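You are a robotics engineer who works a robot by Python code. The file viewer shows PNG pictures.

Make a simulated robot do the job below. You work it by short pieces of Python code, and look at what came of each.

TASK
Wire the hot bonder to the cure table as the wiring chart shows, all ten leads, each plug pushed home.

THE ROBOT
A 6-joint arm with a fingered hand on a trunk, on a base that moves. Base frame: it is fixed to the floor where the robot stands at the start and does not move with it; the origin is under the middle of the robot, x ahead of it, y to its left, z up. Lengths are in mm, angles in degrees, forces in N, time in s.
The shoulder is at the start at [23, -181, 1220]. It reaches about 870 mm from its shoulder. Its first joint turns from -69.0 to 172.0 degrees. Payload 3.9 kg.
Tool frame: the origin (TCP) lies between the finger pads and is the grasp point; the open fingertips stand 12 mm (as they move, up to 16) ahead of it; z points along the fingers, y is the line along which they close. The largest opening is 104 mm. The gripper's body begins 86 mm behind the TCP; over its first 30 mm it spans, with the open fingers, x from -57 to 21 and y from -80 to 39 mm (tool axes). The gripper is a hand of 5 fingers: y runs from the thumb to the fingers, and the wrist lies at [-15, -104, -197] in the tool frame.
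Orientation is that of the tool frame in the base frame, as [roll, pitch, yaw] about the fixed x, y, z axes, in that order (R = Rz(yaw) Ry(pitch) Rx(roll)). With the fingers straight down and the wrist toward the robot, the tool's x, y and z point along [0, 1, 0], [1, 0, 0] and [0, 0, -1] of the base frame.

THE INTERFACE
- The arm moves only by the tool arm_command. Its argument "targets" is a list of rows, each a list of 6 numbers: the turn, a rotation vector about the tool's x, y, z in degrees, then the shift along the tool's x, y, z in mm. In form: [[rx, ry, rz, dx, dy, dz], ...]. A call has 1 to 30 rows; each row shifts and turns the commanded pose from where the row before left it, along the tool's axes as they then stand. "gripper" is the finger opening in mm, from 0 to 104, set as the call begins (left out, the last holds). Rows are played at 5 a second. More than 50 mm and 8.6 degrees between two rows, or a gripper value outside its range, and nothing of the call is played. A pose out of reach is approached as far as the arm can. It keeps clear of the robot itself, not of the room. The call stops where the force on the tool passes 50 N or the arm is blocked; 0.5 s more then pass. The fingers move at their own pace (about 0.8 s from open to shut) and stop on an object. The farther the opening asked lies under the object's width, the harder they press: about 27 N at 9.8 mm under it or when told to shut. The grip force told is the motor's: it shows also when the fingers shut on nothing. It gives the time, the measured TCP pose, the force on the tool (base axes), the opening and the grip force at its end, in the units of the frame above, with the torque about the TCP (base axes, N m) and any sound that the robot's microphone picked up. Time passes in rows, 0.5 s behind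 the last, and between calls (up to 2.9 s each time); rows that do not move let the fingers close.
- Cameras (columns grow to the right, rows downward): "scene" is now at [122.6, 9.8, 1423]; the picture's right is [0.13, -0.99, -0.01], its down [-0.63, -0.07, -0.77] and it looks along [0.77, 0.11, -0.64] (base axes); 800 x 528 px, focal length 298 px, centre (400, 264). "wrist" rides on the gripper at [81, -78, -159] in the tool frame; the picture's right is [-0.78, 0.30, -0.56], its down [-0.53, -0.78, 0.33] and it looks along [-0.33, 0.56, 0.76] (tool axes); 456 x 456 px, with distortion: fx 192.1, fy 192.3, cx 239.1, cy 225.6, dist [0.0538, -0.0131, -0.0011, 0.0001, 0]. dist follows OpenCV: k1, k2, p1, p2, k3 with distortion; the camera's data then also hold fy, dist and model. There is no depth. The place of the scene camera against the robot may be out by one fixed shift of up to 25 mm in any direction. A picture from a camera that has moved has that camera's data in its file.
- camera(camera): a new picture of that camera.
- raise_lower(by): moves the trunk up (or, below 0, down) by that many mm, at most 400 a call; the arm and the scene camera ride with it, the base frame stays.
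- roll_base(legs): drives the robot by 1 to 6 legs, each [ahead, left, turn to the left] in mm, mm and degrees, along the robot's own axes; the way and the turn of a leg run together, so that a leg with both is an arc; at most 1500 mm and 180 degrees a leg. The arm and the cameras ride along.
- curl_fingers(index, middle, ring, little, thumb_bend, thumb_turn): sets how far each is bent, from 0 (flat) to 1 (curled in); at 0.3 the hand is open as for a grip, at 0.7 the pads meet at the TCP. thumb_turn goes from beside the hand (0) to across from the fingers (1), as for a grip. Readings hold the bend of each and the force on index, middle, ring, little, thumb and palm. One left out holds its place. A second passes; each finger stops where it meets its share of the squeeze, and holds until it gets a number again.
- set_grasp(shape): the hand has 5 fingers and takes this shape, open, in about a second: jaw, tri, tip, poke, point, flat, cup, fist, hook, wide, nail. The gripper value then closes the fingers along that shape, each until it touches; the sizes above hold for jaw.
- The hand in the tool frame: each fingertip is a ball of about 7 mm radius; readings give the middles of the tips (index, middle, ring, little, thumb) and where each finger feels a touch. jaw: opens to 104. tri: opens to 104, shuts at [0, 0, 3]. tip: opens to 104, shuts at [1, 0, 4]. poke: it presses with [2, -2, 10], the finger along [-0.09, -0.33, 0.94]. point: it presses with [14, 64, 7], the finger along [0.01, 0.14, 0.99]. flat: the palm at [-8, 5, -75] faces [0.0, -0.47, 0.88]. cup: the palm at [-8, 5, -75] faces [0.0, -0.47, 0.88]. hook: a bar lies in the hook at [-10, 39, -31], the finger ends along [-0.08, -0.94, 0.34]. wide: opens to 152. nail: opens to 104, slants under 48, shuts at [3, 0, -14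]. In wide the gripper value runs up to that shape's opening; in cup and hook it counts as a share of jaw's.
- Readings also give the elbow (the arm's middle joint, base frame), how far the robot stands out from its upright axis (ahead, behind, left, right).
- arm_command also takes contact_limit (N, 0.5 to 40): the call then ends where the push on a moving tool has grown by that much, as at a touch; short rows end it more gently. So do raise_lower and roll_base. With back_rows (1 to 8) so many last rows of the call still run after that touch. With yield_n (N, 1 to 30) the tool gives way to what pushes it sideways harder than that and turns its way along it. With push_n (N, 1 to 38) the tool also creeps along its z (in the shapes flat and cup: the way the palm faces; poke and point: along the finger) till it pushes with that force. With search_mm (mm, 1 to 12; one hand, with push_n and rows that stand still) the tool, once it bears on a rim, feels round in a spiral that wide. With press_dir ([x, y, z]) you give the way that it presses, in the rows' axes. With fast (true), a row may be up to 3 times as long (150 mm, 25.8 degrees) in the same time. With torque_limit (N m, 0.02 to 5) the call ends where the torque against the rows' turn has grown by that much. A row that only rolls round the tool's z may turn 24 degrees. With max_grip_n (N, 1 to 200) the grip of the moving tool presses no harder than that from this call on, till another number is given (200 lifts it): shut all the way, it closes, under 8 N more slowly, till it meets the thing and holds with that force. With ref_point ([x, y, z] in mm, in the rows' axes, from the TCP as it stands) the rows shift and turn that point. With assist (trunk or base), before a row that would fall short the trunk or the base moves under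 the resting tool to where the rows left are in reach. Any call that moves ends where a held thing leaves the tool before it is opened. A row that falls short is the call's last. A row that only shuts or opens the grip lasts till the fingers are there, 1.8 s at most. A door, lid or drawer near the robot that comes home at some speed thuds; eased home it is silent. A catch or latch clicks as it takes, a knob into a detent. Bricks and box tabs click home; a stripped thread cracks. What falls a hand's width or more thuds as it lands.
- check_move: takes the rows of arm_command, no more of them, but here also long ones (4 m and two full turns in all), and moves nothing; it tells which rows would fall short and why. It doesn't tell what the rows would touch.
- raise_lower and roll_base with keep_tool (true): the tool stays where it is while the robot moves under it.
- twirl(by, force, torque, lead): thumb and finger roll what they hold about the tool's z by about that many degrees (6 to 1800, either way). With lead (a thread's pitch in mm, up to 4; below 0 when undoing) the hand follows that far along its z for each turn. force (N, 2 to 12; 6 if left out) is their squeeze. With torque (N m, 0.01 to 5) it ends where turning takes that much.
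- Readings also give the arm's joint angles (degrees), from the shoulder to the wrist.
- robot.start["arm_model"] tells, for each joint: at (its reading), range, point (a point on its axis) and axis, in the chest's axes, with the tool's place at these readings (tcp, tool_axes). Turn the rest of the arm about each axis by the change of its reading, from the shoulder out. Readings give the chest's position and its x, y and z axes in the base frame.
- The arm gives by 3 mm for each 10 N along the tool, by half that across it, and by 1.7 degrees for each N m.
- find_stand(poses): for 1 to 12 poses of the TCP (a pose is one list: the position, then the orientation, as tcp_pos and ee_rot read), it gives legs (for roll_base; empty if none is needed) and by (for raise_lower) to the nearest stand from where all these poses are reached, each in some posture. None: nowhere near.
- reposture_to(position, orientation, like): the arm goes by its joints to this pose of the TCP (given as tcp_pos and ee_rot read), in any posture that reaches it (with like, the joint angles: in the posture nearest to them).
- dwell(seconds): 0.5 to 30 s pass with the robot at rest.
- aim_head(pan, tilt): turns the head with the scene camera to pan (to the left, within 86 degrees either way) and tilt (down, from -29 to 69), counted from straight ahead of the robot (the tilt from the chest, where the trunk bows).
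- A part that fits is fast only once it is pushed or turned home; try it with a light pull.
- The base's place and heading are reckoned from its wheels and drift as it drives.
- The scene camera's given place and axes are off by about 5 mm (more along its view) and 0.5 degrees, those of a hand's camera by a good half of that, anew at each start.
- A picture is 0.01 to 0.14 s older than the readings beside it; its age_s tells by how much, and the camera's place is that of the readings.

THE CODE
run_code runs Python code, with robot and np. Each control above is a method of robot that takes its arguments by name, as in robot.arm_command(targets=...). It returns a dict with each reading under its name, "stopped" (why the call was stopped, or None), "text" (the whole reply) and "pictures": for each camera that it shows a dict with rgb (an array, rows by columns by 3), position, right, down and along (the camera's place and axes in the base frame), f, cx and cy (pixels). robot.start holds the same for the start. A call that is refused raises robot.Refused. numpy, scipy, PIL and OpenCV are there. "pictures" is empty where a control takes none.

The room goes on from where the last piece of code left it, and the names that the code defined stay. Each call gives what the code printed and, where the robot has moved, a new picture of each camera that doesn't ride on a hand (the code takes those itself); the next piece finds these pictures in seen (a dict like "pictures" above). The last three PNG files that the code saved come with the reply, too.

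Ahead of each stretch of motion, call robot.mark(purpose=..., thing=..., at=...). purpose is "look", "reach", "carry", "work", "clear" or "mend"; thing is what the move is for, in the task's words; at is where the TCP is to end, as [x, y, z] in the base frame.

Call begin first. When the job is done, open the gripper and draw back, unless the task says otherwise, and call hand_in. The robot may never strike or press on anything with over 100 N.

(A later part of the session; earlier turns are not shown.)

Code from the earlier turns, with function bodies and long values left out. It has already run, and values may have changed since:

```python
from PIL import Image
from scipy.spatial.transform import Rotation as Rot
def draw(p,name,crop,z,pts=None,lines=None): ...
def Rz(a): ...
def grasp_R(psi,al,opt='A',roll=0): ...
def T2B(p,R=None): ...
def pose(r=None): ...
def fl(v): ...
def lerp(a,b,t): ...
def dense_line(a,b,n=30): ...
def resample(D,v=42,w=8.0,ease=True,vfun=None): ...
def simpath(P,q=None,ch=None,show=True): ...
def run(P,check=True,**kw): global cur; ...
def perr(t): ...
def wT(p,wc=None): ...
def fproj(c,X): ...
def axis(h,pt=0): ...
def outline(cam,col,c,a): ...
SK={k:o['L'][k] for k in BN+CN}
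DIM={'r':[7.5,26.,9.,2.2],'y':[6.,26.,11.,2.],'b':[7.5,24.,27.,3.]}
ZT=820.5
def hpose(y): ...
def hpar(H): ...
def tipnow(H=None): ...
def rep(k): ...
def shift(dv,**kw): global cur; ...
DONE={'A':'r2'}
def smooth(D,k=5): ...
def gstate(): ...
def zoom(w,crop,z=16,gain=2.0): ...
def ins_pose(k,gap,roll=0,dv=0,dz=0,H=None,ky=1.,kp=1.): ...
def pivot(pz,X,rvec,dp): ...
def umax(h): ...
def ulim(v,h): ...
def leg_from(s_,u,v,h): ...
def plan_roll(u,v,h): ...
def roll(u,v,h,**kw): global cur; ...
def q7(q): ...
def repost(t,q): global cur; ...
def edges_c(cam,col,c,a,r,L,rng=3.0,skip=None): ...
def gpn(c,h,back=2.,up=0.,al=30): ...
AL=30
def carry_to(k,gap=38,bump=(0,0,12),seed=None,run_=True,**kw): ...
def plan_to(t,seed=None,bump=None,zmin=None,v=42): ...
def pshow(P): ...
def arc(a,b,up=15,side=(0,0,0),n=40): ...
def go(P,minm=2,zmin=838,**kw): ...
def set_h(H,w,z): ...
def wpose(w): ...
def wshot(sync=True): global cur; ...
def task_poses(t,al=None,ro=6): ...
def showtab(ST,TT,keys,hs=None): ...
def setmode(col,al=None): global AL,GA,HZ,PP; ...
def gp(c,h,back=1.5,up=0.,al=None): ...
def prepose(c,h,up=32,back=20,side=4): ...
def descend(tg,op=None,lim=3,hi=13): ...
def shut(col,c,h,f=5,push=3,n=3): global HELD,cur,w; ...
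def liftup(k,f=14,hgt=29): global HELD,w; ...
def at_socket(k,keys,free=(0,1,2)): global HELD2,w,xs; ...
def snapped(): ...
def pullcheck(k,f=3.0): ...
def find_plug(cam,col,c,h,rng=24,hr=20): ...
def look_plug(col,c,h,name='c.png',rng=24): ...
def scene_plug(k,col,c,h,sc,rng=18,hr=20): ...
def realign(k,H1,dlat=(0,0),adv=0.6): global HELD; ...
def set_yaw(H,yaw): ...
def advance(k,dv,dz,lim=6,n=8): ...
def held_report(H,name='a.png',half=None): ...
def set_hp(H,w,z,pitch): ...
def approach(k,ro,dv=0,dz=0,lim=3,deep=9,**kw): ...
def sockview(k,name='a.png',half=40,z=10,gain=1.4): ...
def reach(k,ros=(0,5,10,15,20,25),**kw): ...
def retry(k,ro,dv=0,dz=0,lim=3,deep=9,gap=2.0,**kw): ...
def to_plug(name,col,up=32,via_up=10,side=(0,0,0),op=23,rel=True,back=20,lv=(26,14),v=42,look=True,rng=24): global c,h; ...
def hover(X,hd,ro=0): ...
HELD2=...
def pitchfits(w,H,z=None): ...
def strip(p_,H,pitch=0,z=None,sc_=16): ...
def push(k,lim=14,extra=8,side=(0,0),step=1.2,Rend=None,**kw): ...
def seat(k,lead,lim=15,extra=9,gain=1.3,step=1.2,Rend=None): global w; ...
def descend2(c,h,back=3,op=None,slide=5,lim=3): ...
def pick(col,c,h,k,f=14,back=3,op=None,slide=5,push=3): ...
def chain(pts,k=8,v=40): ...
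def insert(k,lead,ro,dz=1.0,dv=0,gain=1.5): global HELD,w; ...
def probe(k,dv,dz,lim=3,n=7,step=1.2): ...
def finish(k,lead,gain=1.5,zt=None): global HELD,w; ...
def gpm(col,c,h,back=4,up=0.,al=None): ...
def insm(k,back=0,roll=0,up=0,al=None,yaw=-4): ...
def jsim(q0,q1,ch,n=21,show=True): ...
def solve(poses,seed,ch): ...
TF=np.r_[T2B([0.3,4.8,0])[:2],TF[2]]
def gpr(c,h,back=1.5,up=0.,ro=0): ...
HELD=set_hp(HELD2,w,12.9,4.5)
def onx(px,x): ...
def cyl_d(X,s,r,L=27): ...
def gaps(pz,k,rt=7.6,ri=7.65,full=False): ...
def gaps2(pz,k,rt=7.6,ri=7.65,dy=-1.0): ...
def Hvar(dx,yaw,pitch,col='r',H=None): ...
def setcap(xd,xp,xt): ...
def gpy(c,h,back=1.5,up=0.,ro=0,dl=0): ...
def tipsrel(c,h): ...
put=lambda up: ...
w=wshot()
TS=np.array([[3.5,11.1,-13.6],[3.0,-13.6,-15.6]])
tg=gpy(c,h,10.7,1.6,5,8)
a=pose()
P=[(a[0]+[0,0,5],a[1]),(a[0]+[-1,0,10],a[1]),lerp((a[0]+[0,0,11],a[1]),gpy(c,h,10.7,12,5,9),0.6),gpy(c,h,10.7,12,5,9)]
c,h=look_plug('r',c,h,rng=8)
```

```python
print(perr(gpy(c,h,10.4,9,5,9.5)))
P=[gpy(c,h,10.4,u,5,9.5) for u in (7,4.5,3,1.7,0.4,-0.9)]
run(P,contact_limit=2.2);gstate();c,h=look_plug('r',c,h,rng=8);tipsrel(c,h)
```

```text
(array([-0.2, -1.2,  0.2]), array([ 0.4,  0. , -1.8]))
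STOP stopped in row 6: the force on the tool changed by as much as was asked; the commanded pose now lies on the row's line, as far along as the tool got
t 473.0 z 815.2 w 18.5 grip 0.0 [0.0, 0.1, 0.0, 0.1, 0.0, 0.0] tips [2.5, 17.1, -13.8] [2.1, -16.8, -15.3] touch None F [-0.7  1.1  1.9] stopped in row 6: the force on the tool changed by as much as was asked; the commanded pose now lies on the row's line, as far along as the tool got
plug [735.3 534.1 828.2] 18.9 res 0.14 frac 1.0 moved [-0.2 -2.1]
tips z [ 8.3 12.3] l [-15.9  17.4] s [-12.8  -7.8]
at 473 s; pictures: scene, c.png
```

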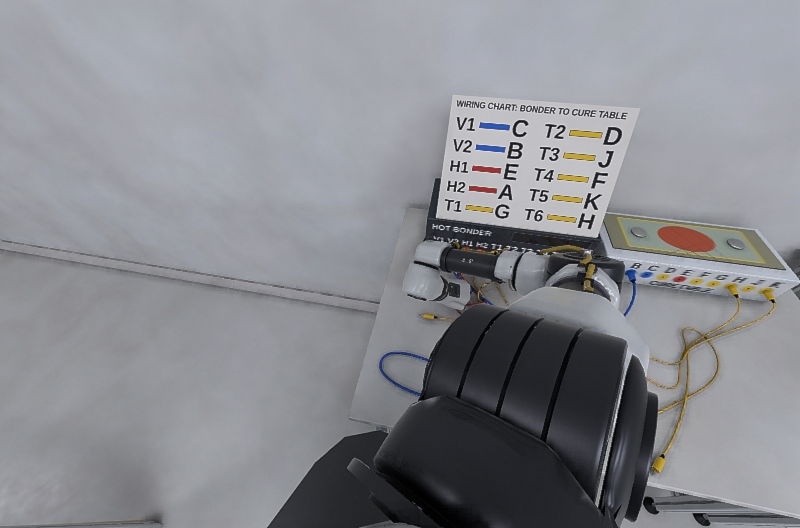

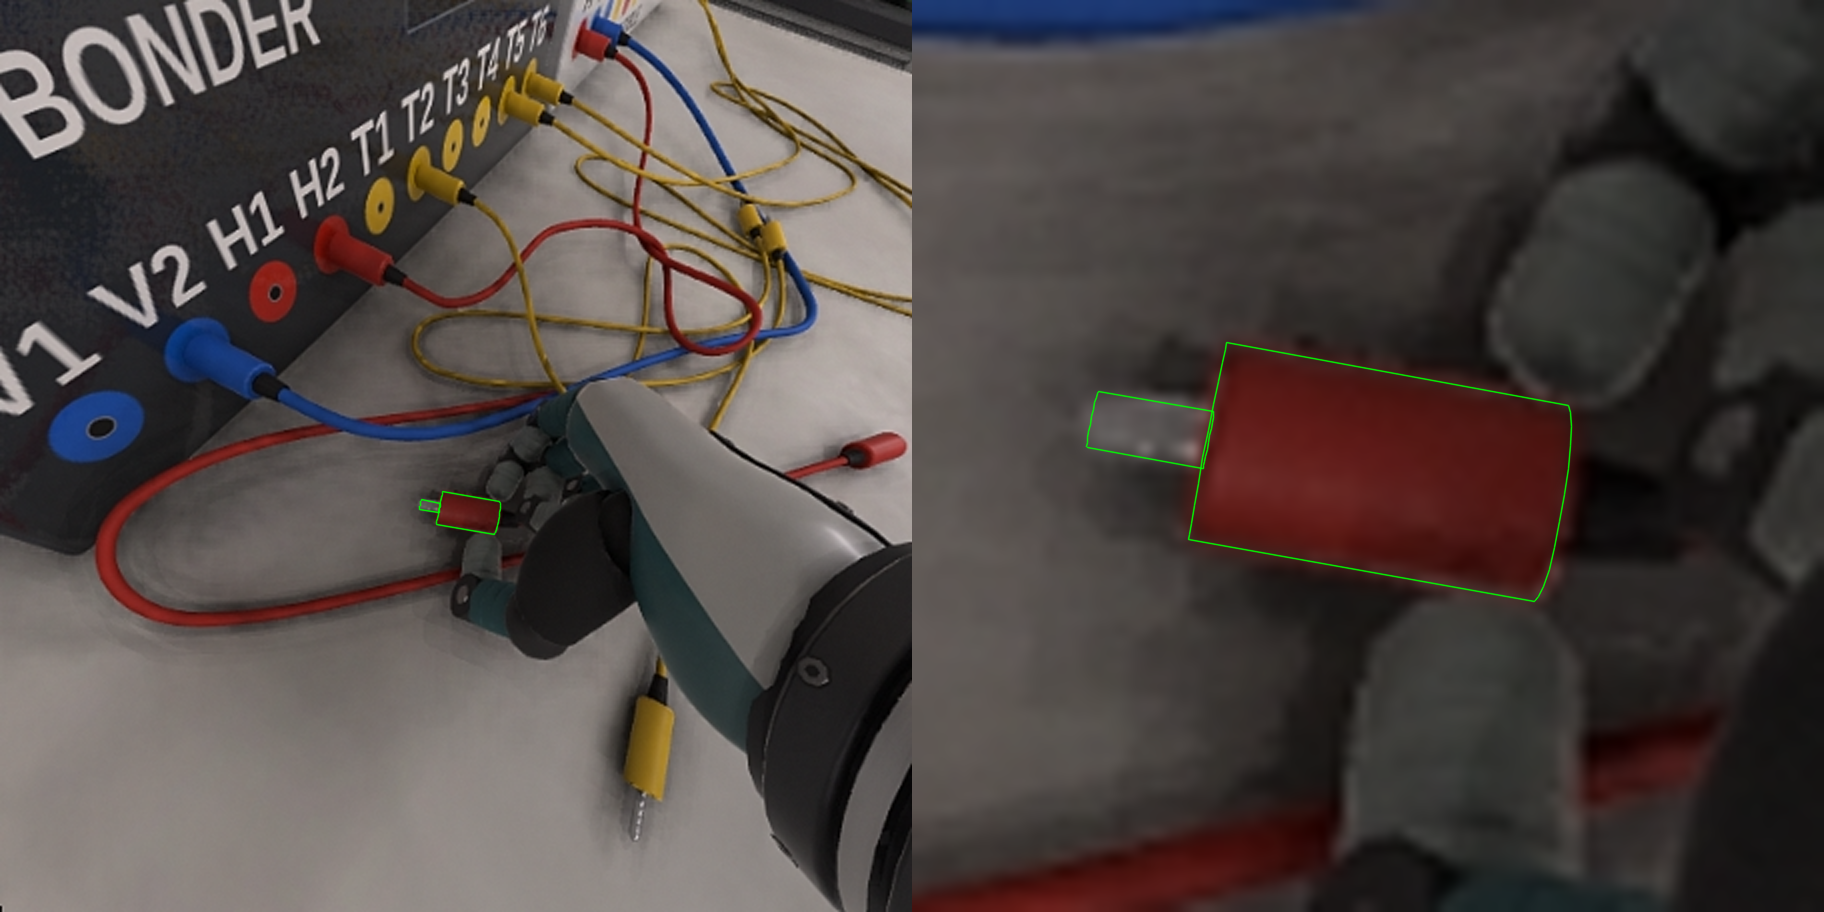

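```python
shut('r',c,h,push=3);tipsrel(c,h)
```

```text
t 475.1 z 814.9 w 11.4 grip 5.3 [5.0, 0.1, 0.0, 0.0, 5.2, 0.0] tips [3.7, 11.4, -14.5] [3.3, -14.3, -15.1] touch [[2.2, 7.6, -12.9], None, None, None, [2.7, -9.2, -13.5]] F [-0.5  0.   3. ] None
expected [ 5.7 -0.2 13.3 10.  -1. ]
held [ 5.9  1.8 13.3  6.4 -1. ] 0.08 | pitch free [ 5.8  1.8 13.3  5.8 -2. ] 0.07 | contacts mid [-3.6  0.8 12.9]
tips z [ 8.4 10.9] l [-10.7  14.6] s [-12.2  -8.3]
at 475 s; pictures: scene, b.png
```

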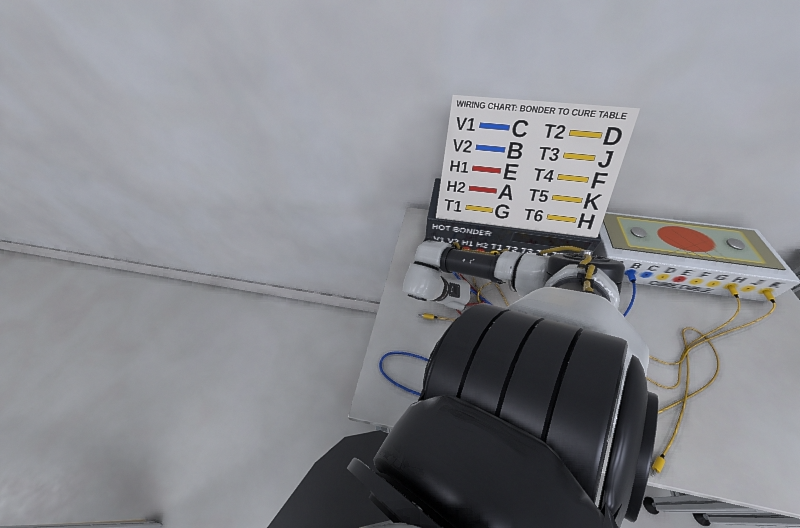

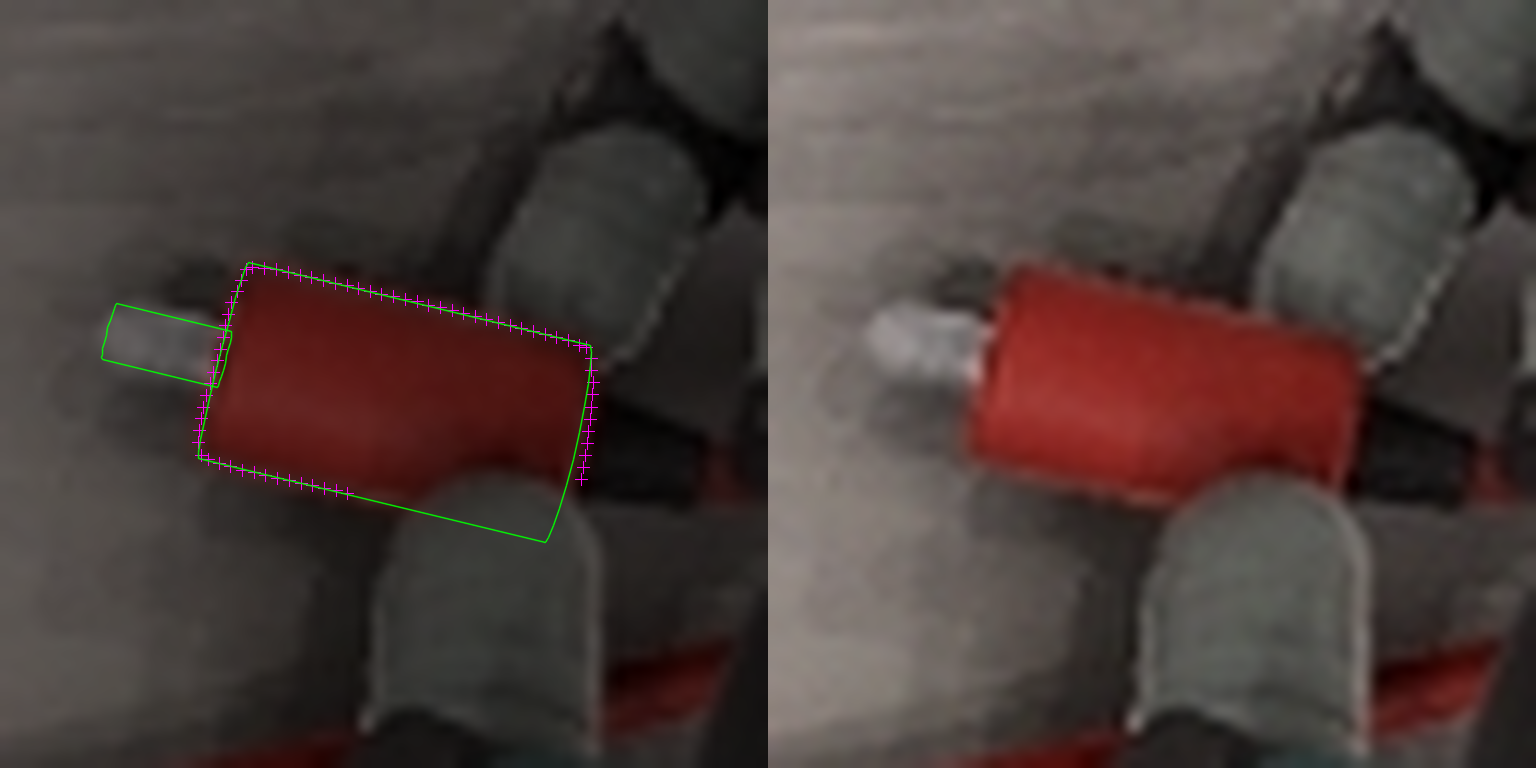

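```python
liftup('H1',16,hgt=32)
for ro in (8,12,14,16):
    print(ro,[gaps2(ins_pose('H1',g,ro),'H1') for g in (-4,-9)])
```

```text
t 476.5 z 848.8 w 9.3 grip 16.2 [13.4, 0.0, 0.0, 0.0, 13.0, 0.0] tips [2.5, 10.7, -13.8] [2.9, -13.2, -15.0] touch [[2.0, 6.5, -11.8], None, None, None, [4.3, -8.1, -12.0]] F [ 1.2 -0.6  0.4] None
held [ 5.8  1.6 13.3  1.5 -1. ] 0.06 | pitch free [ 6.   1.6 13.3  2.5  1. ] 0.05 | contacts mid [-2.4  0.8 12.1]
8 [[0.9, 2.0, 1.8, 3.2], [-1.7, 2.0, -0.5, 3.2]]
12 [[2.5, 4.1, 0.4, 0.9], [0.3, 4.1, -2.6, 0.9]]
14 [[3.4, 5.2, -0.1, -0.4], [1.4, 5.2, -3.6, -0.4]]
16 [[4.3, 6.3, -0.5, -1.6], [2.5, 6.3, -4.4, -1.6]]
at 477 s; pictures: scene, a.png
```

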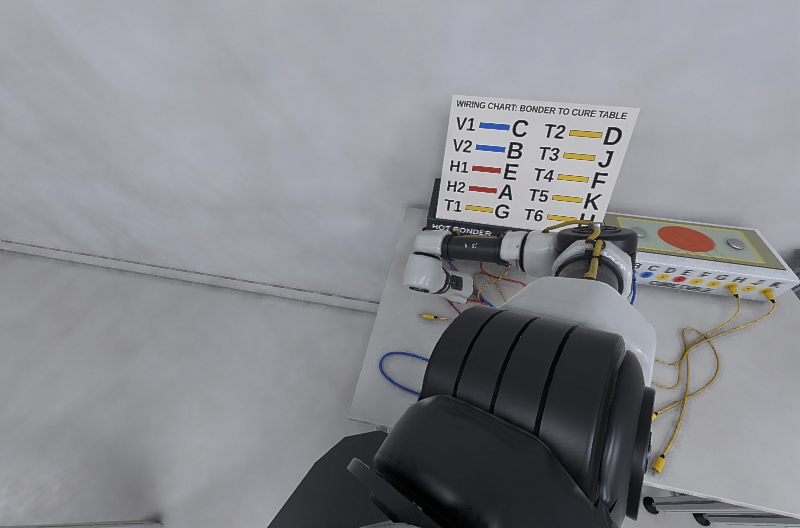

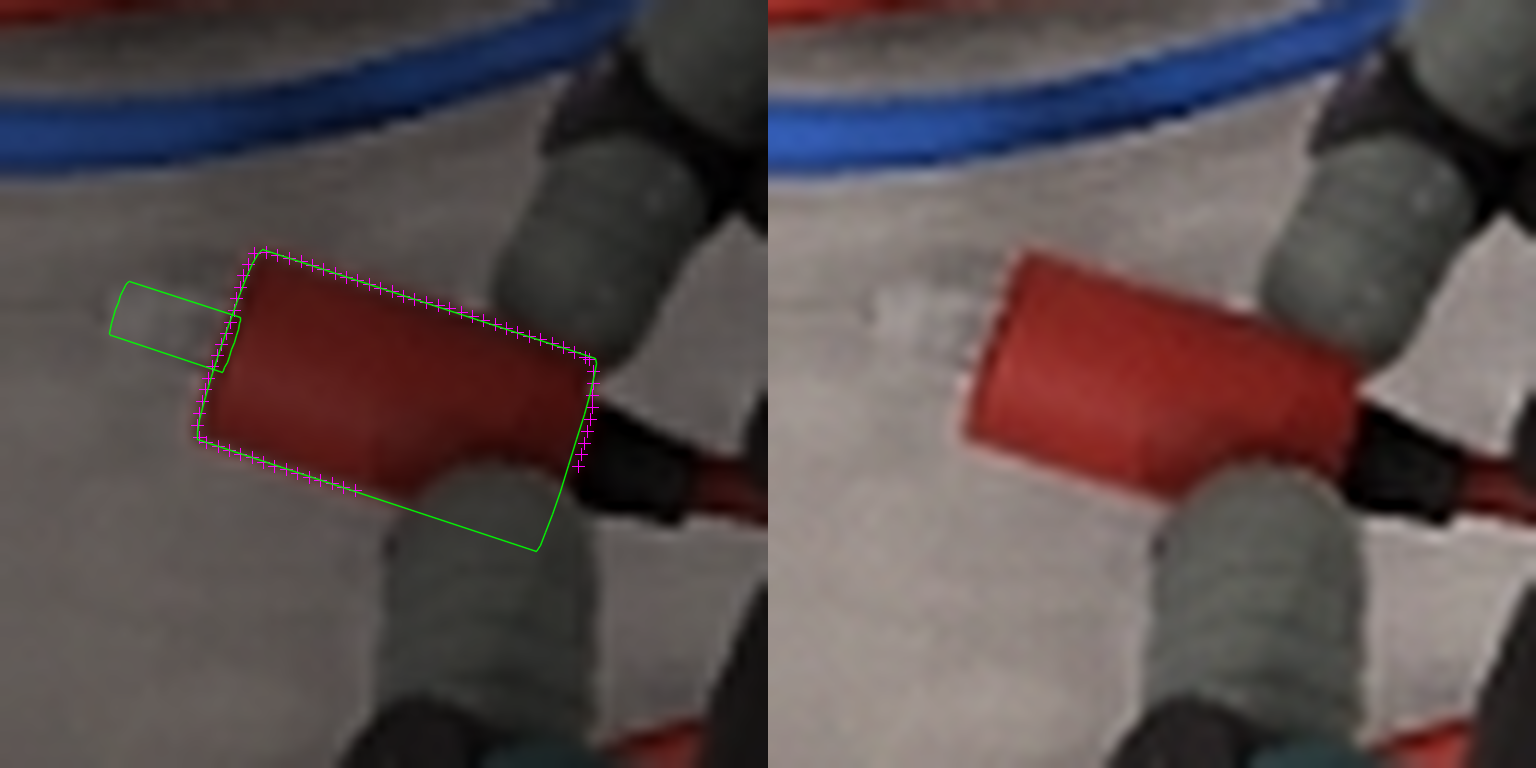

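```python
def ipose(k,gap,roll=0,hy=0,hp=0,dv=0,dz=0,H=None):
    H=H or HELD;r,L,pl,_=DIM[H['col']]
    R=Rot.from_euler('x',roll,degrees=True).as_matrix()@Rot.from_euler('y',hp,degrees=True).as_matrix()@Rz(hy)@grasp_R(0,AL)
    tip=H['c']+H['a']*(L/2+pl);return (SK[k]+[-gap,dv,dz]-R@tip,R)
t=ipose('H1',28,10,-6);a=pose()
P=resample(smooth(arc(a,(t[0]+[-16,1,5],t[1]),8)+dense_line((t[0]+[-16,1,5],t[1]),t,8)[1:],4),v=26)
robot.mark(purpose='carry',thing='red lead plug to socket H1',at=fl(T2B(t[0])))
pshow(P);print(go(P,gripper=0,max_grip_n=19));gstate()
at_socket('H1',['V1','H1','T1','T3']);rep('H1');pitchfits(w,HELD2)
```

```text
[[734, 526, 868], [754, 516, 875], [775, 505, 873], [790, 501, 868], [797, 501, 866]]
{'n': 5, 'err': np.float64(0.0), 'margin': [40.0, 78.0, 54.0, 16.0, 30.0, 156.0], 'clear': 54, 'sigma': 55, 'step': 7, 'zmin': 852, 'qend': [-18.0, 66.0, 72.0, -141.0, 80.0, -16.0]}
True
t 477.9 z 849.7 w 9.3 grip 18.7 [15.8, 0.0, 0.0, 0.0, 15.6, 0.0] tips [2.5, 10.7, -13.8] [4.5, -12.8, -15.9] touch [[1.7, 6.6, -10.8], None, None, None, [3.8, -7.9, -12.2]] F [-0.1  0.8  0.5] None
held [ 5.7  1.2 13.3  0.6 -1. ] 0.07 | pitch free [ 5.9  1.2 13.3  1.3  0.5] 0.05 | contacts mid [-2.6  0.7 11.5]
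sock [-2.21 -0.29  0.01  0.    0.  ] {'V1': 101, 'H1': 66, 'T1': 51, 'T3': 46} 0.15
tip-socket [-26.9   2.2  -2.7] F [-0.1  0.8  0.5] w 9.3 touch [[1.7, 6.6, -10.8], [3.8, -7.9, -12.2]] []
[([5.2, 1.2, 13.3, -3.4, -8.7], 0.08), ([5.9, 1.2, 13.3, 1.4, 0.6], 0.05), ([5.9, 1.2, 13.3, 5.6, 8.9], 0.05)]
at 478 s; pictures: scene, a.png, b.png
```

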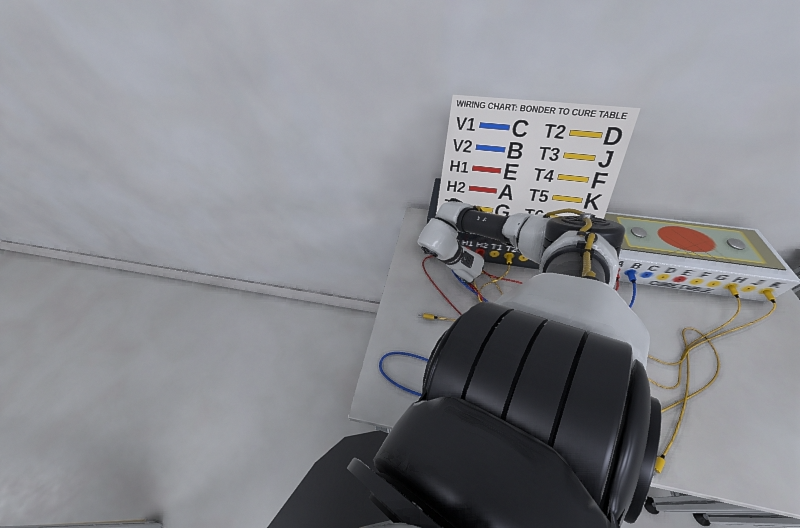

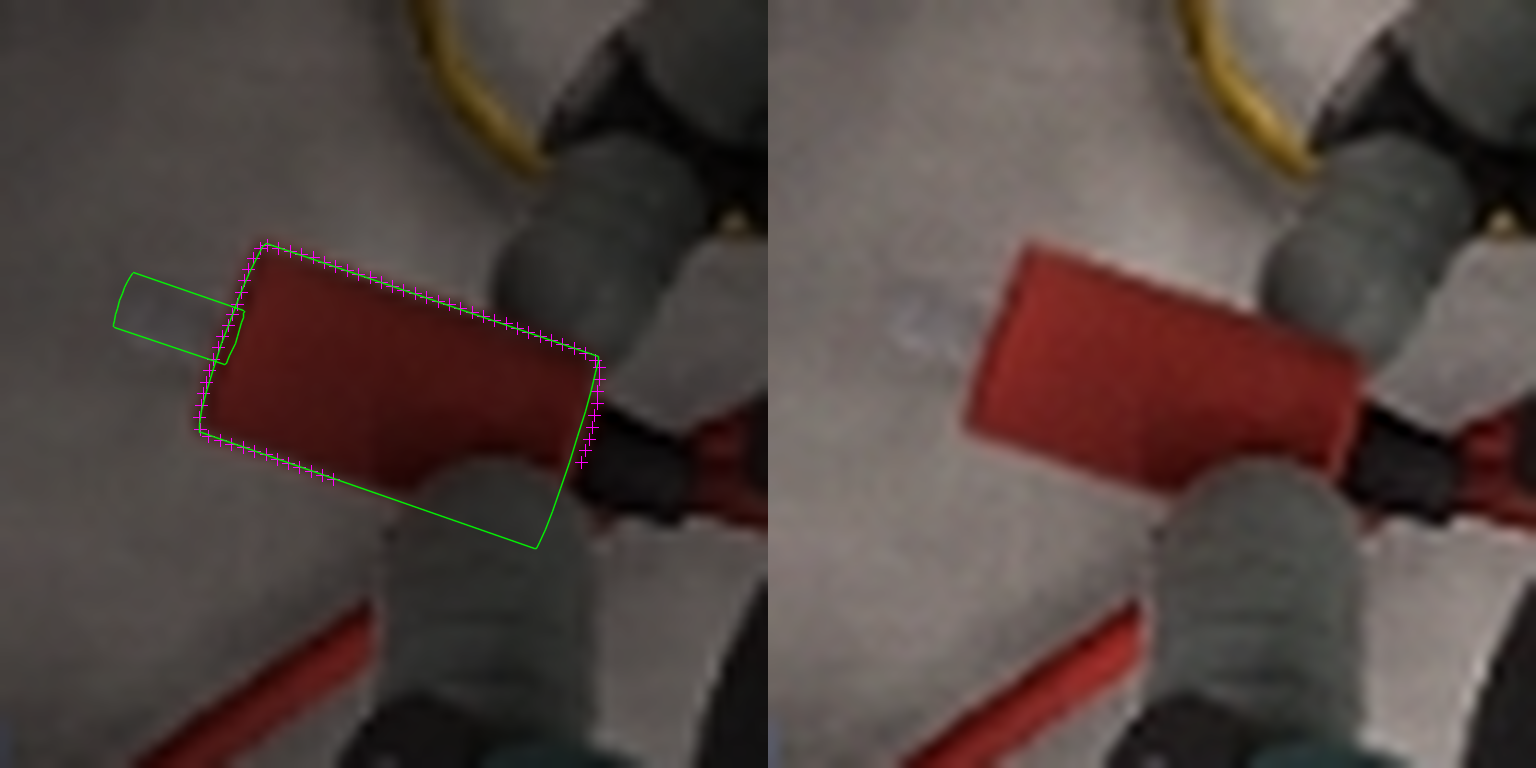

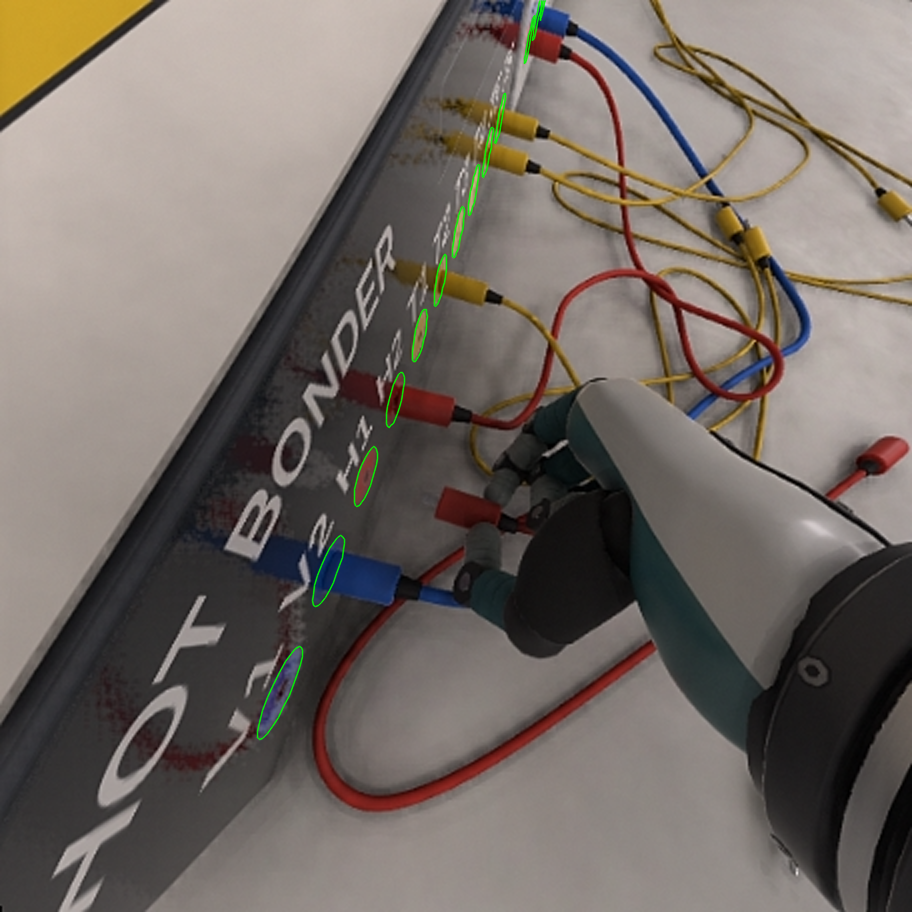

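```python
HELD=set_hp(HELD2,w,13.0,0.6)
def approach2(k,ro,hy,hp=0,dv=0,dz=0,lim=3,deep=9):
    a=pose();g=SK[k][0]-tipnow()[0];gs=[x for x in (g-8,g-16,g-24,g-32) if x>9]+[6,3.5]+list(np.arange(2,-min(deep,9)-0.1,-1.5))+list(np.arange(-11,-deep-0.1,-2.5))
    P=[]
    for i,gg in enumerate(gs):
        t=ipose(k,gg,ro,hy,hp,dv,dz);f=min(1,(i+1)/max(1,len([x for x in gs if x>5])));t0=(a[0]+[g-gg,0,0],a[1]);P.append(lerp(t0,t,f))
    Q,inf=simpath(P,show=False);assert min(inf['margin'])>1 and inf['err']<0.6 and inf['clear']>3,inf
    robot.mark(purpose='work',thing='plug into socket '+k,at=fl(T2B(ipose(k,-DIM[HELD['col']][2],ro,hy,hp,dv,dz)[0])))
    run(P,contact_limit=lim);rep(k)
for hy in (-3,-6,-9):
  for ro in (7,10,13): print(hy,ro,[gaps2(ipose('H1',g,ro,hy),'H1')[::2] for g in (0,-4,-9)])
w=wshot();print(tipnow()-SK['H1'])
```

```text
held [ 6.   1.  13.   1.4  0.6]
-3 7 [[2.7, 6.3], [-0.5, 3.7], [-3.1, 1.6]]
-3 10 [[3.6, 5.5], [0.7, 2.7], [-1.4, 0.1]]
-3 13 [[4.7, 4.9], [2.1, 1.7], [0.3, -1.4]]
-6 7 [[0.6, 8.5], [-2.5, 6.0], [-4.2, 3.6]]
-6 10 [[1.7, 7.8], [-1.0, 4.9], [-2.3, 2.2]]
-6 13 [[3.0, 7.1], [0.6, 4.0], [-0.5, 0.8]]
-9 7 [[-1.4, 10.7], [-4.2, 8.2], [-4.9, 5.7]]
-9 10 [[-0.1, 10.0], [-2.4, 7.2], [-2.9, 4.4]]
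-9 13 [[1.3, 9.3], [-0.5, 6.3], [-0.9, 3.2]]
[-26.76   1.55  -2.55]
at 478 s; pictures: none, as the robot has not moved
```

```python
ROLL=14
approach2('H1',ROLL,-5.5,0,dv=0.3,dz=0.3);w=sockview('H1',gain=1.8)
```

```text
STOP stopped in row 9: the force on the tool changed by as much as was asked; the commanded pose now lies on the row's line, as far along as the tool got
tip-socket [4.3 1.3 0.6] F [ 0.4 -0.5 -0.3] w 9.3 touch [[1.3, 6.7, -10.8], [4.6, -8.4, -11.6]] ["stopped in row 9: the force on the tool changed by as much as was asked; the commanded pose now lies on the row's line, as far along as the tool got"]
tip-socket (picture) [3.2 0.2 0.2]
at 481 s; pictures: scene, a.png
```

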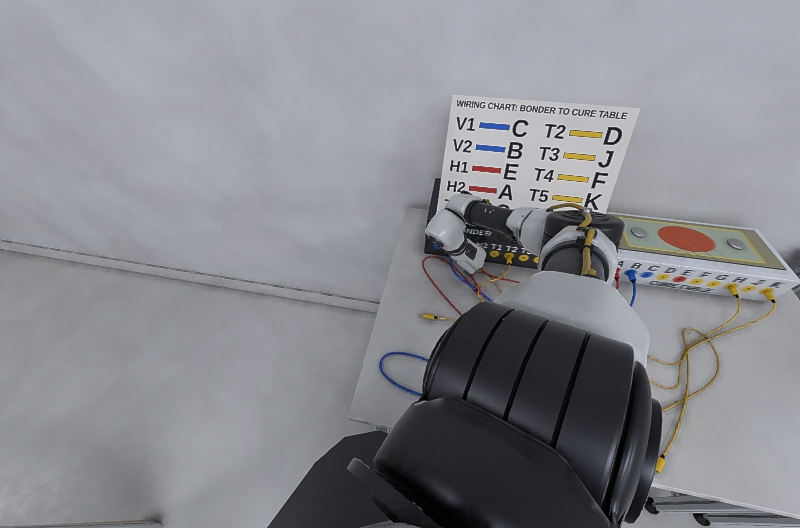

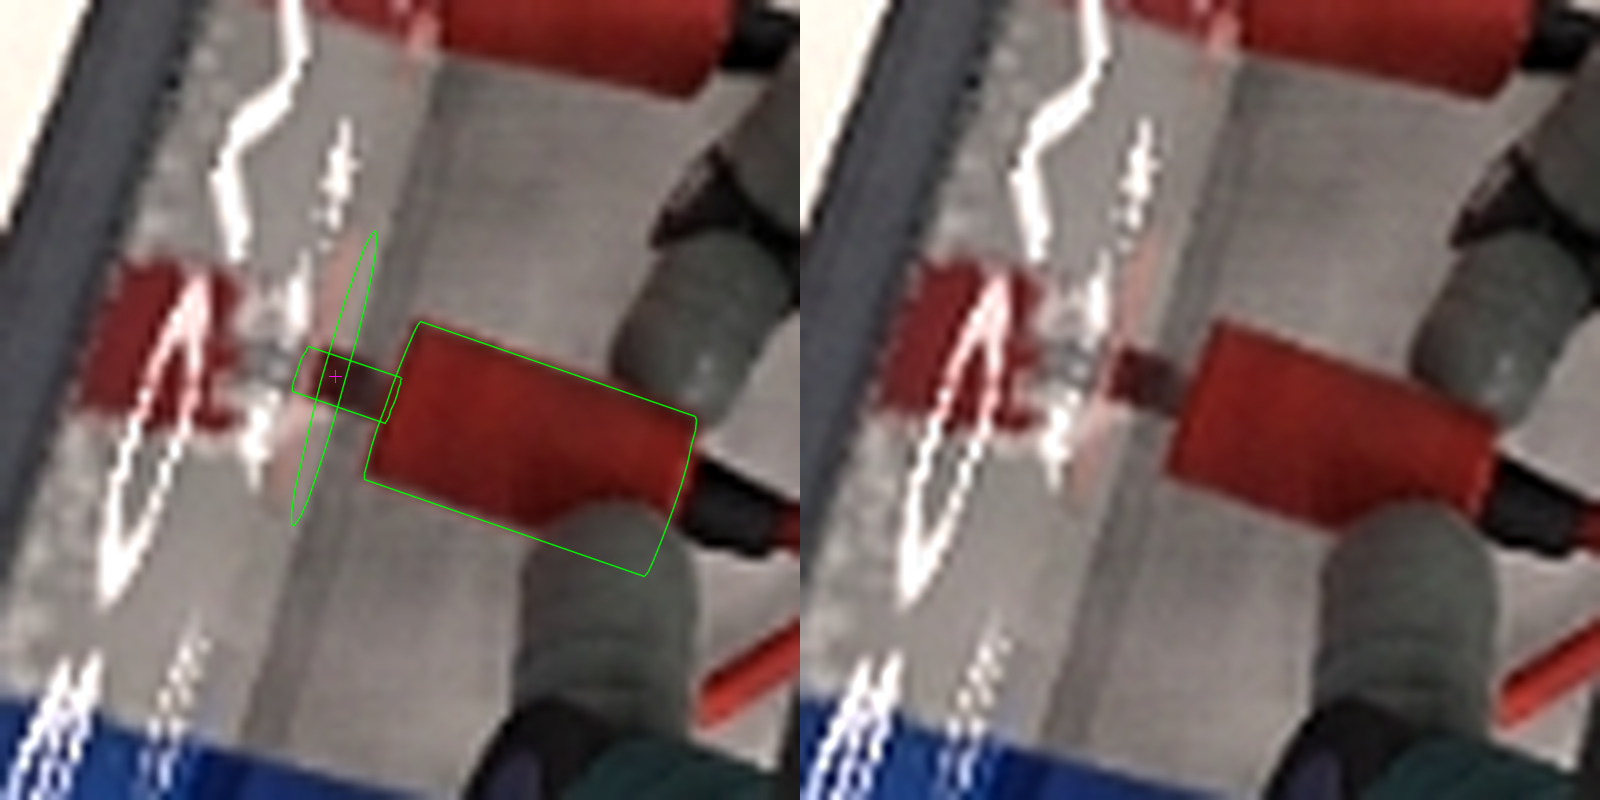

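```python
a=pose();X=tipnow();P=[pivot(a,X,[0,0,2.0*f],[0.8*f,-0.1*f,0]) for f in (0.5,1)];P+=[(P[-1][0]+[1.2*i,0,0],P[-1][1]) for i in range(1,8)]
run(P,contact_limit=6);rep('H1');w=sockview('H1',gain=1.8)
```

```text
STOP stopped in row 8: the force on the tool changed by as much as was asked; the commanded pose now lies on the row's line, as far along as the tool got
tip-socket [ 4.9 -0.3  1.2] F [0.4 0.5 0.6] w 9.3 touch [[3.9, 6.7, -10.7], [3.5, -8.7, -11.9]] ["stopped in row 8: the force on the tool changed by as much as was asked; the commanded pose now lies on the row's line, as far along as the tool got"]
tip-socket (picture) [ 6.  -0.4  0.7]
at 483 s; pictures: scene, a.png
```

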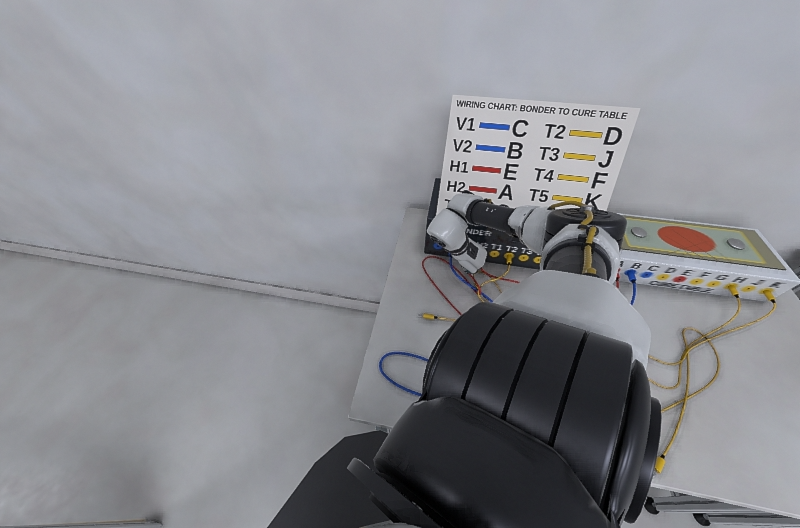

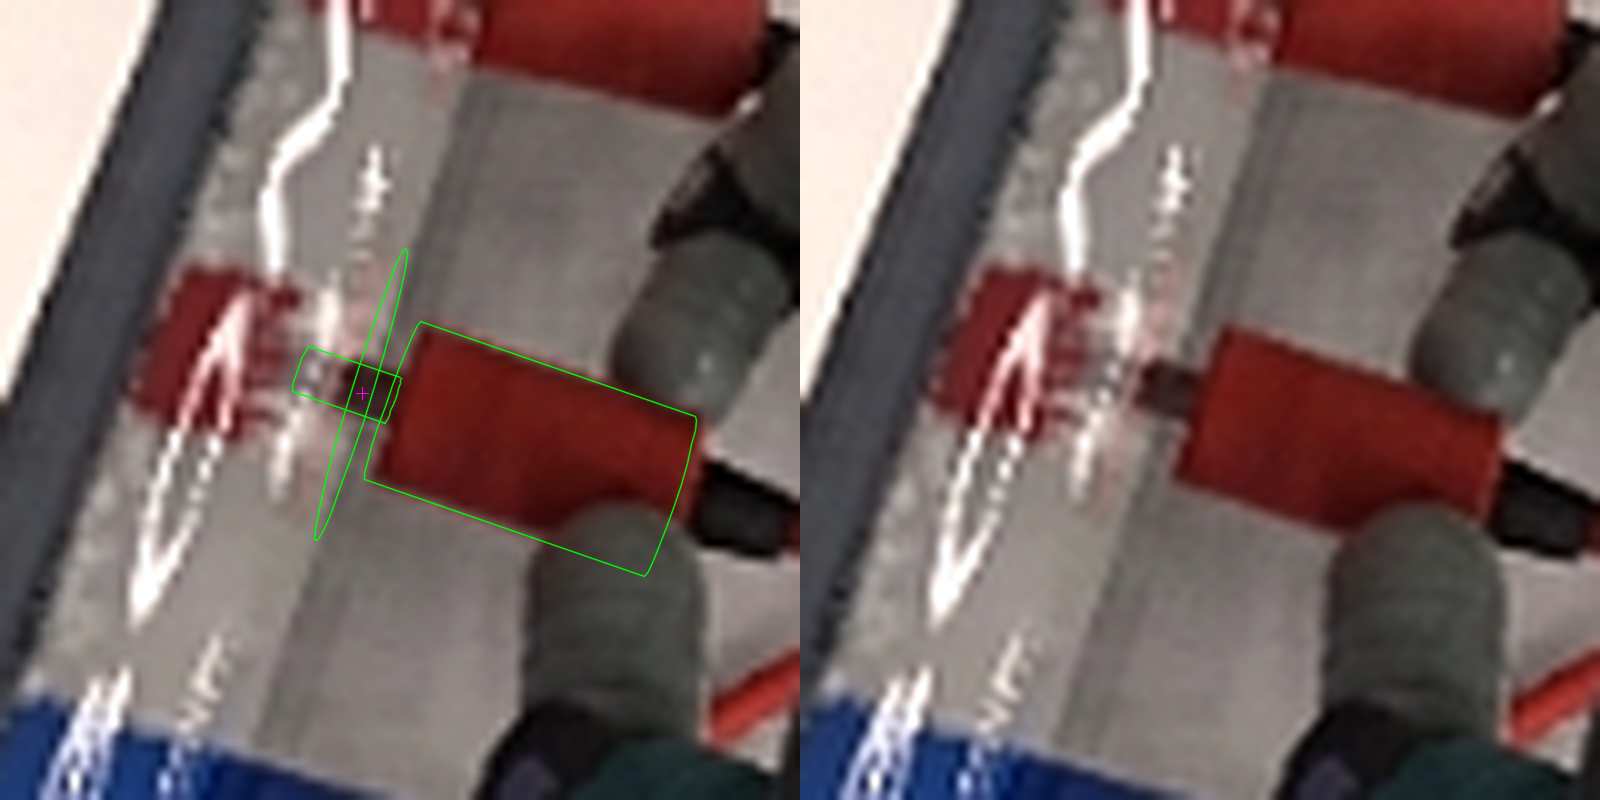

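```python
print(seat('H1','r1',lim=16,extra=11,gain=1.8));print(DONE)
```

```text
STOP stopped in row 10: the force on the tool changed by as much as was asked; the commanded pose now lies on the row's line, as far along as the tool got
tip-socket [ 8.5 -0.  -0.1] F [-3.5  0.9  1.4] w 8.9 touch [[2.2, 6.9, -11.2], [2.6, -8.0, -11.8]] ["stopped in row 10: the force on the tool changed by as much as was asked; the commanded pose now lies on the row's line, as far along as the tool got"]
t 485.1 z 852.2 w 8.9 grip 19.0 [19.6, 0.0, 0.0, 0.1, 17.1, 0.0] tips [2.5, 10.7, -13.8] [1.8, -12.8, -15.9] touch [[2.2, 6.9, -11.2], None, None, None, [2.6, -8.0, -11.8]] F [-3.5  0.9  1.4] stopped in row 10: the force on the tool changed by as much as was asked; the commanded pose now lies on the row's line, as far along as the tool got
tip-socket (picture) [ 9.1  0.6 -0.2]
False
{'A': 'r2', 'H2': 'r2', 'T5': 'ye', 'T6': 'yf', 'K': 'ye', 'H': 'yf', 'B': 'bR', 'V2': 'bR', 'T2': 'ya'}
at 485 s; pictures: scene, a.png
```

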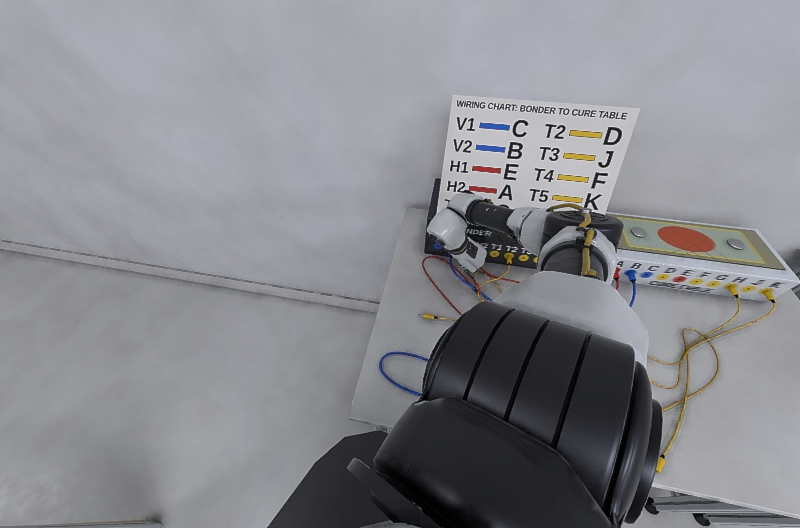

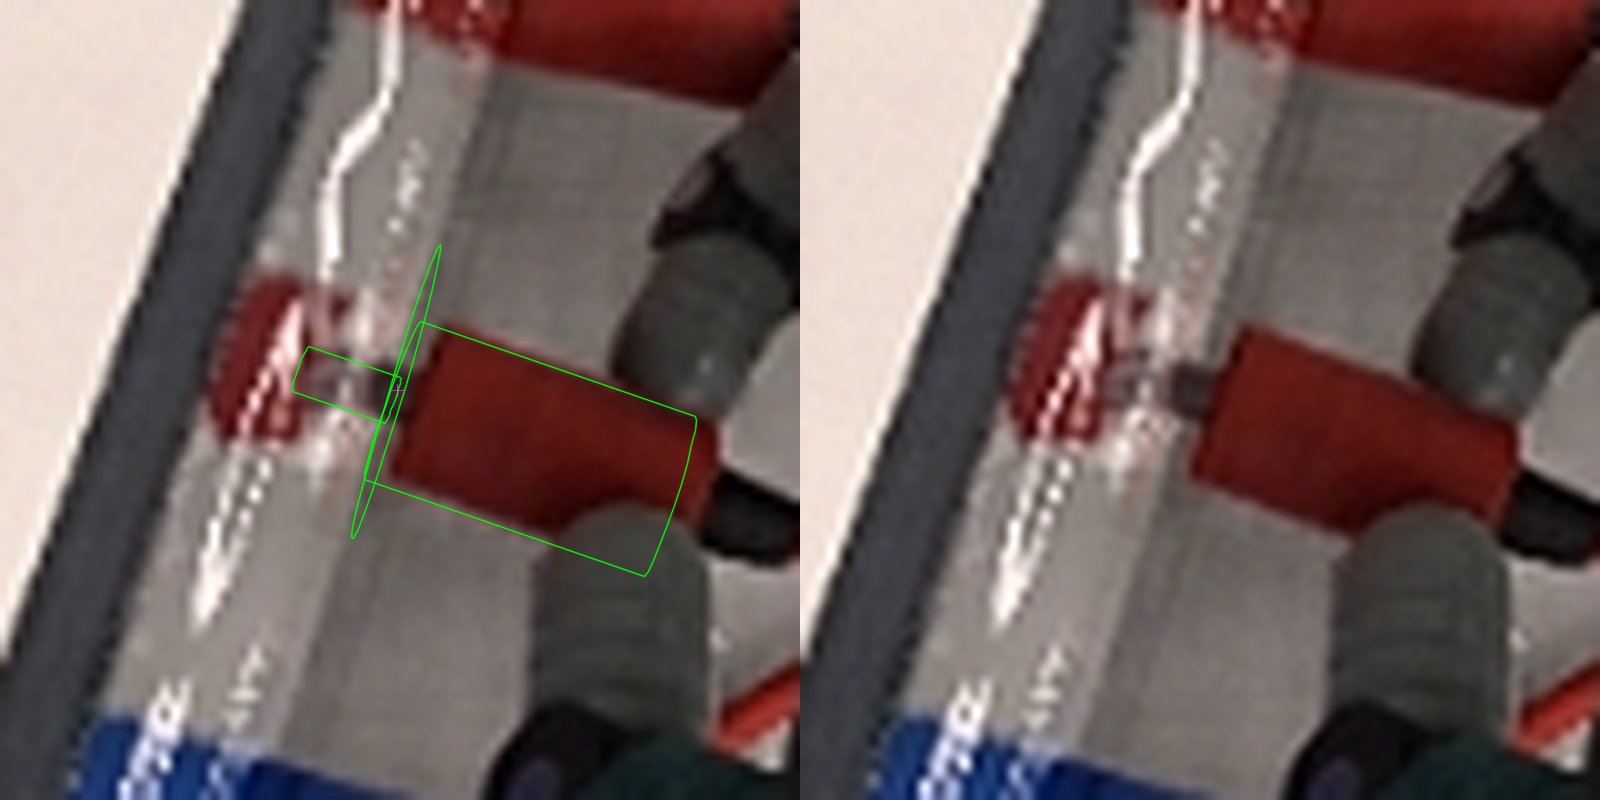

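```python
def seatview(k,nb=(),name='a.png',half=60,z=8,gain=1.6,depth=None):
    w=wshot();cam=wT(w);m=fproj(cam,(SK[k]-[14,0,0])[None])[0].astype(int);crop=(m[0]-half,m[1]-half,m[0]+half,m[1]+half);L=[]
    for kk,col,d in [(k,HELD['col'],0 if depth is None else DIM[HELD['col']][2]-depth)]+[(a_,b_,0) for a_,b_ in nb]:
        L+=outline(cam,col,SK[kk]-[13.5+d,0,0],np.array([1.,0,0]))
    w2=dict(w);w2['rgb']=np.clip(w['rgb']*gain,0,255).astype(np.uint8)
    Image.fromarray(np.hstack([draw(w2,None,crop,z,None,L),zoom(w,crop,z,gain)])).save(name);return w
w=seatview('H1',[('H2','r'),('V2','b')],depth=6.5)
H=dict(HELD);y=hpar(H);y[0]-=2.3;H['c'],H['a']=hpose(y);pitchfits(w,H)
p,R=pose();a=R@HELD['a'];print(np.degrees([np.arctan2(a[1],a[0]),np.arcsin(a[2])]),TF)
```

```text
[([3.0, 0.8, 13.0, -5.1, -6.5], 0.1), ([3.8, 0.8, 13.0, -0.3, 2.6], 0.07), ([3.8, 0.8, 13.0, 2.3, 7.6], 0.06)]
[-2.88 -0.46] [ 2.89 -5.73 13.49]
at 485 s; pictures: a.png
```

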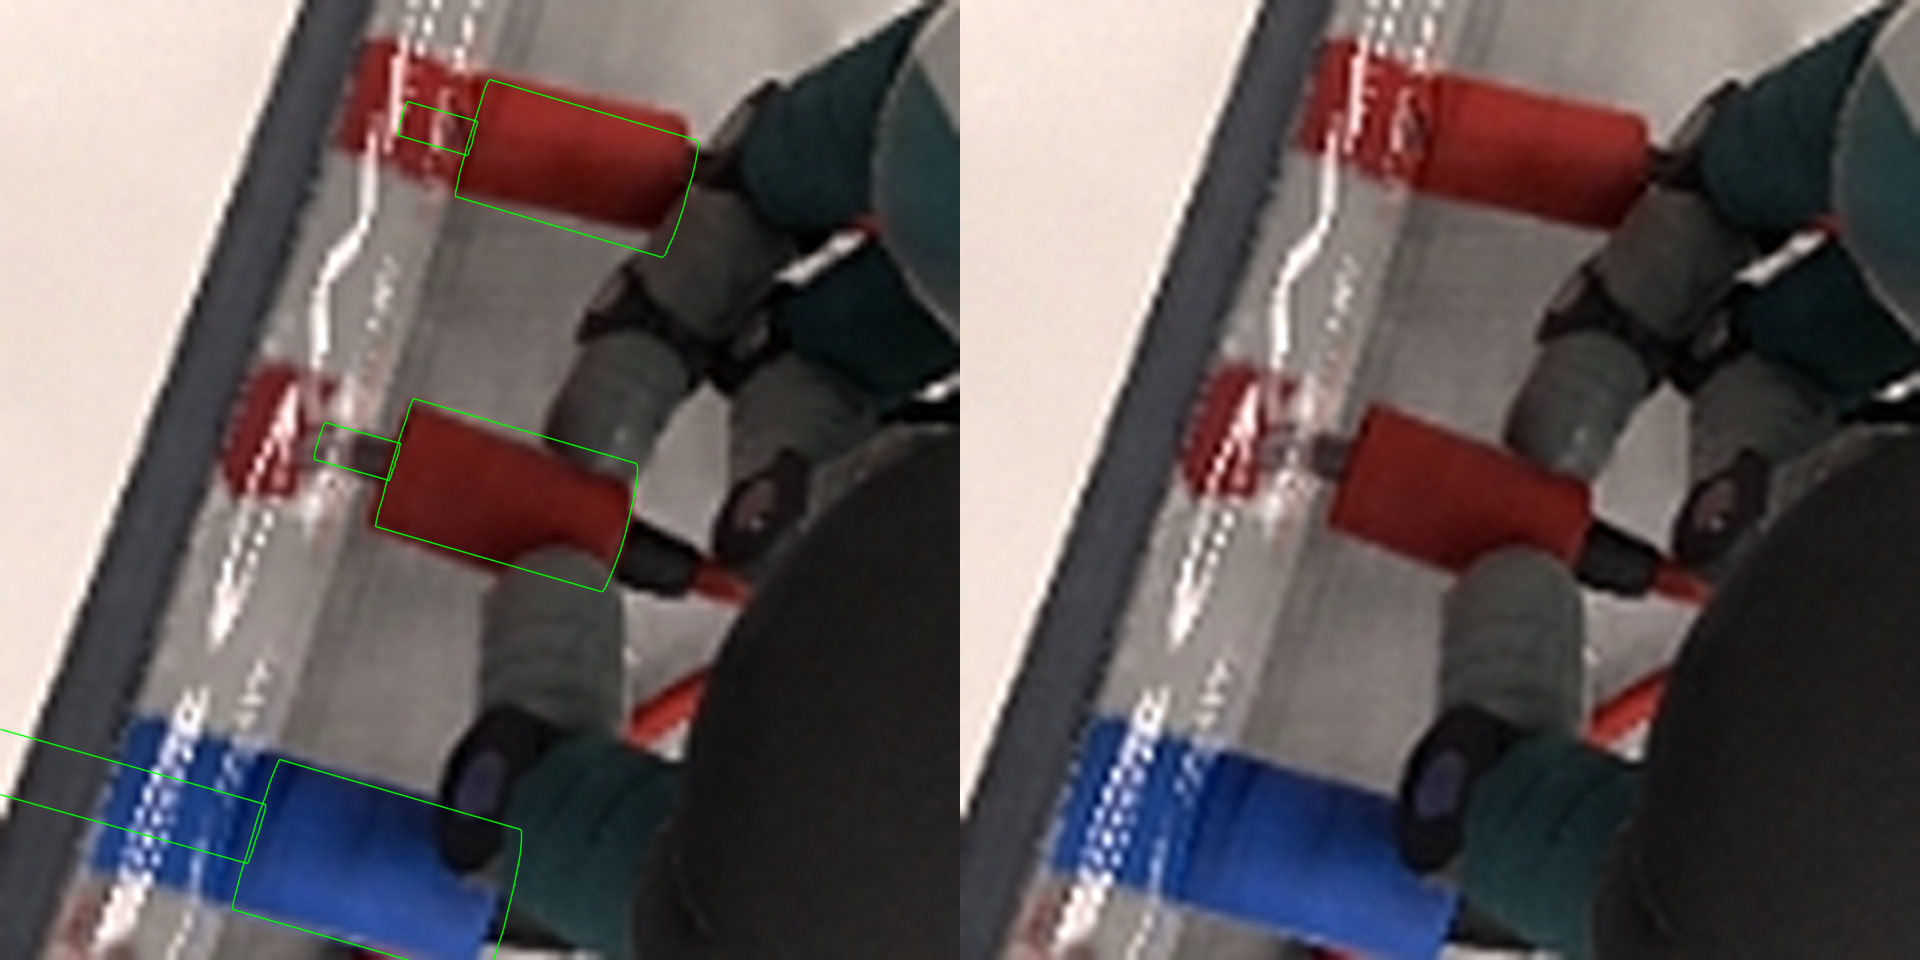

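```python
y=hpar(HELD);y[:]=[3.8,0.8,13.0,-0.8,1.5];H=dict(HELD);H['c'],H['a']=hpose(y);HELD=set_hp(H,w,13.0,1.5)
p,R=pose();a=R@HELD['a'];print(np.degrees([np.arctan2(a[1],a[0]),np.arcsin(a[2])]),tipnow()-SK['H1'],gaps2(pose(),'H1'))
print(np.degrees(Rot.from_matrix(R@grasp_R(0,AL).T).as_euler('xyz')))
for ro in (6,8,10,12,14): print(ro,[gaps2(ipose('H1',g-1.5,ro,0.3),'H1')[::2] for g in (-5,-7,-9)])
```

```text
held [ 3.7  0.8 13.  -0.9  1.5]
[-5.33 -0.15] [ 6.72 -0.46 -0.04] [0.4, 4.4, -0.8, 1.9]
[14.17  1.38 -4.06]
6 [[-2.5, 0.8], [-3.2, 0.7], [-3.4, 0.7]]
8 [[-1.5, -0.3], [-2.2, -0.4], [-2.4, -0.4]]
10 [[-0.6, -1.4], [-1.2, -1.6], [-1.3, -1.6]]
12 [[0.4, -2.5], [-0.1, -2.8], [-0.2, -2.8]]
14 [[1.5, -3.5], [1.0, -4.0], [0.9, -4.0]]
at 485 s; pictures: none, as the robot has not moved
```

```python
robot.mark(purpose='mend',thing='red plug half in H1, shift the grip rearward',at=fl(T2B(pose()[0]+[-6,0,0])))
shift([[-1,0,0],[-2.5,-0.3,0],[-2.5,-0.3,0]],gripper=15.5);gstate()
w=seatview('H1',[('H2','r'),('V2','b')],depth=6.5)
```

```text
t 486.5 z 854.3 w 15.0 grip 0.0 [0.2, 0.0, 0.0, 0.0, 0.1, 0.0] tips [2.8, 14.7, -14.0] [2.4, -14.9, -15.6] touch None F [ 0.2  0.1 -0.8] None
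at 486 s; pictures: scene, a.png
```

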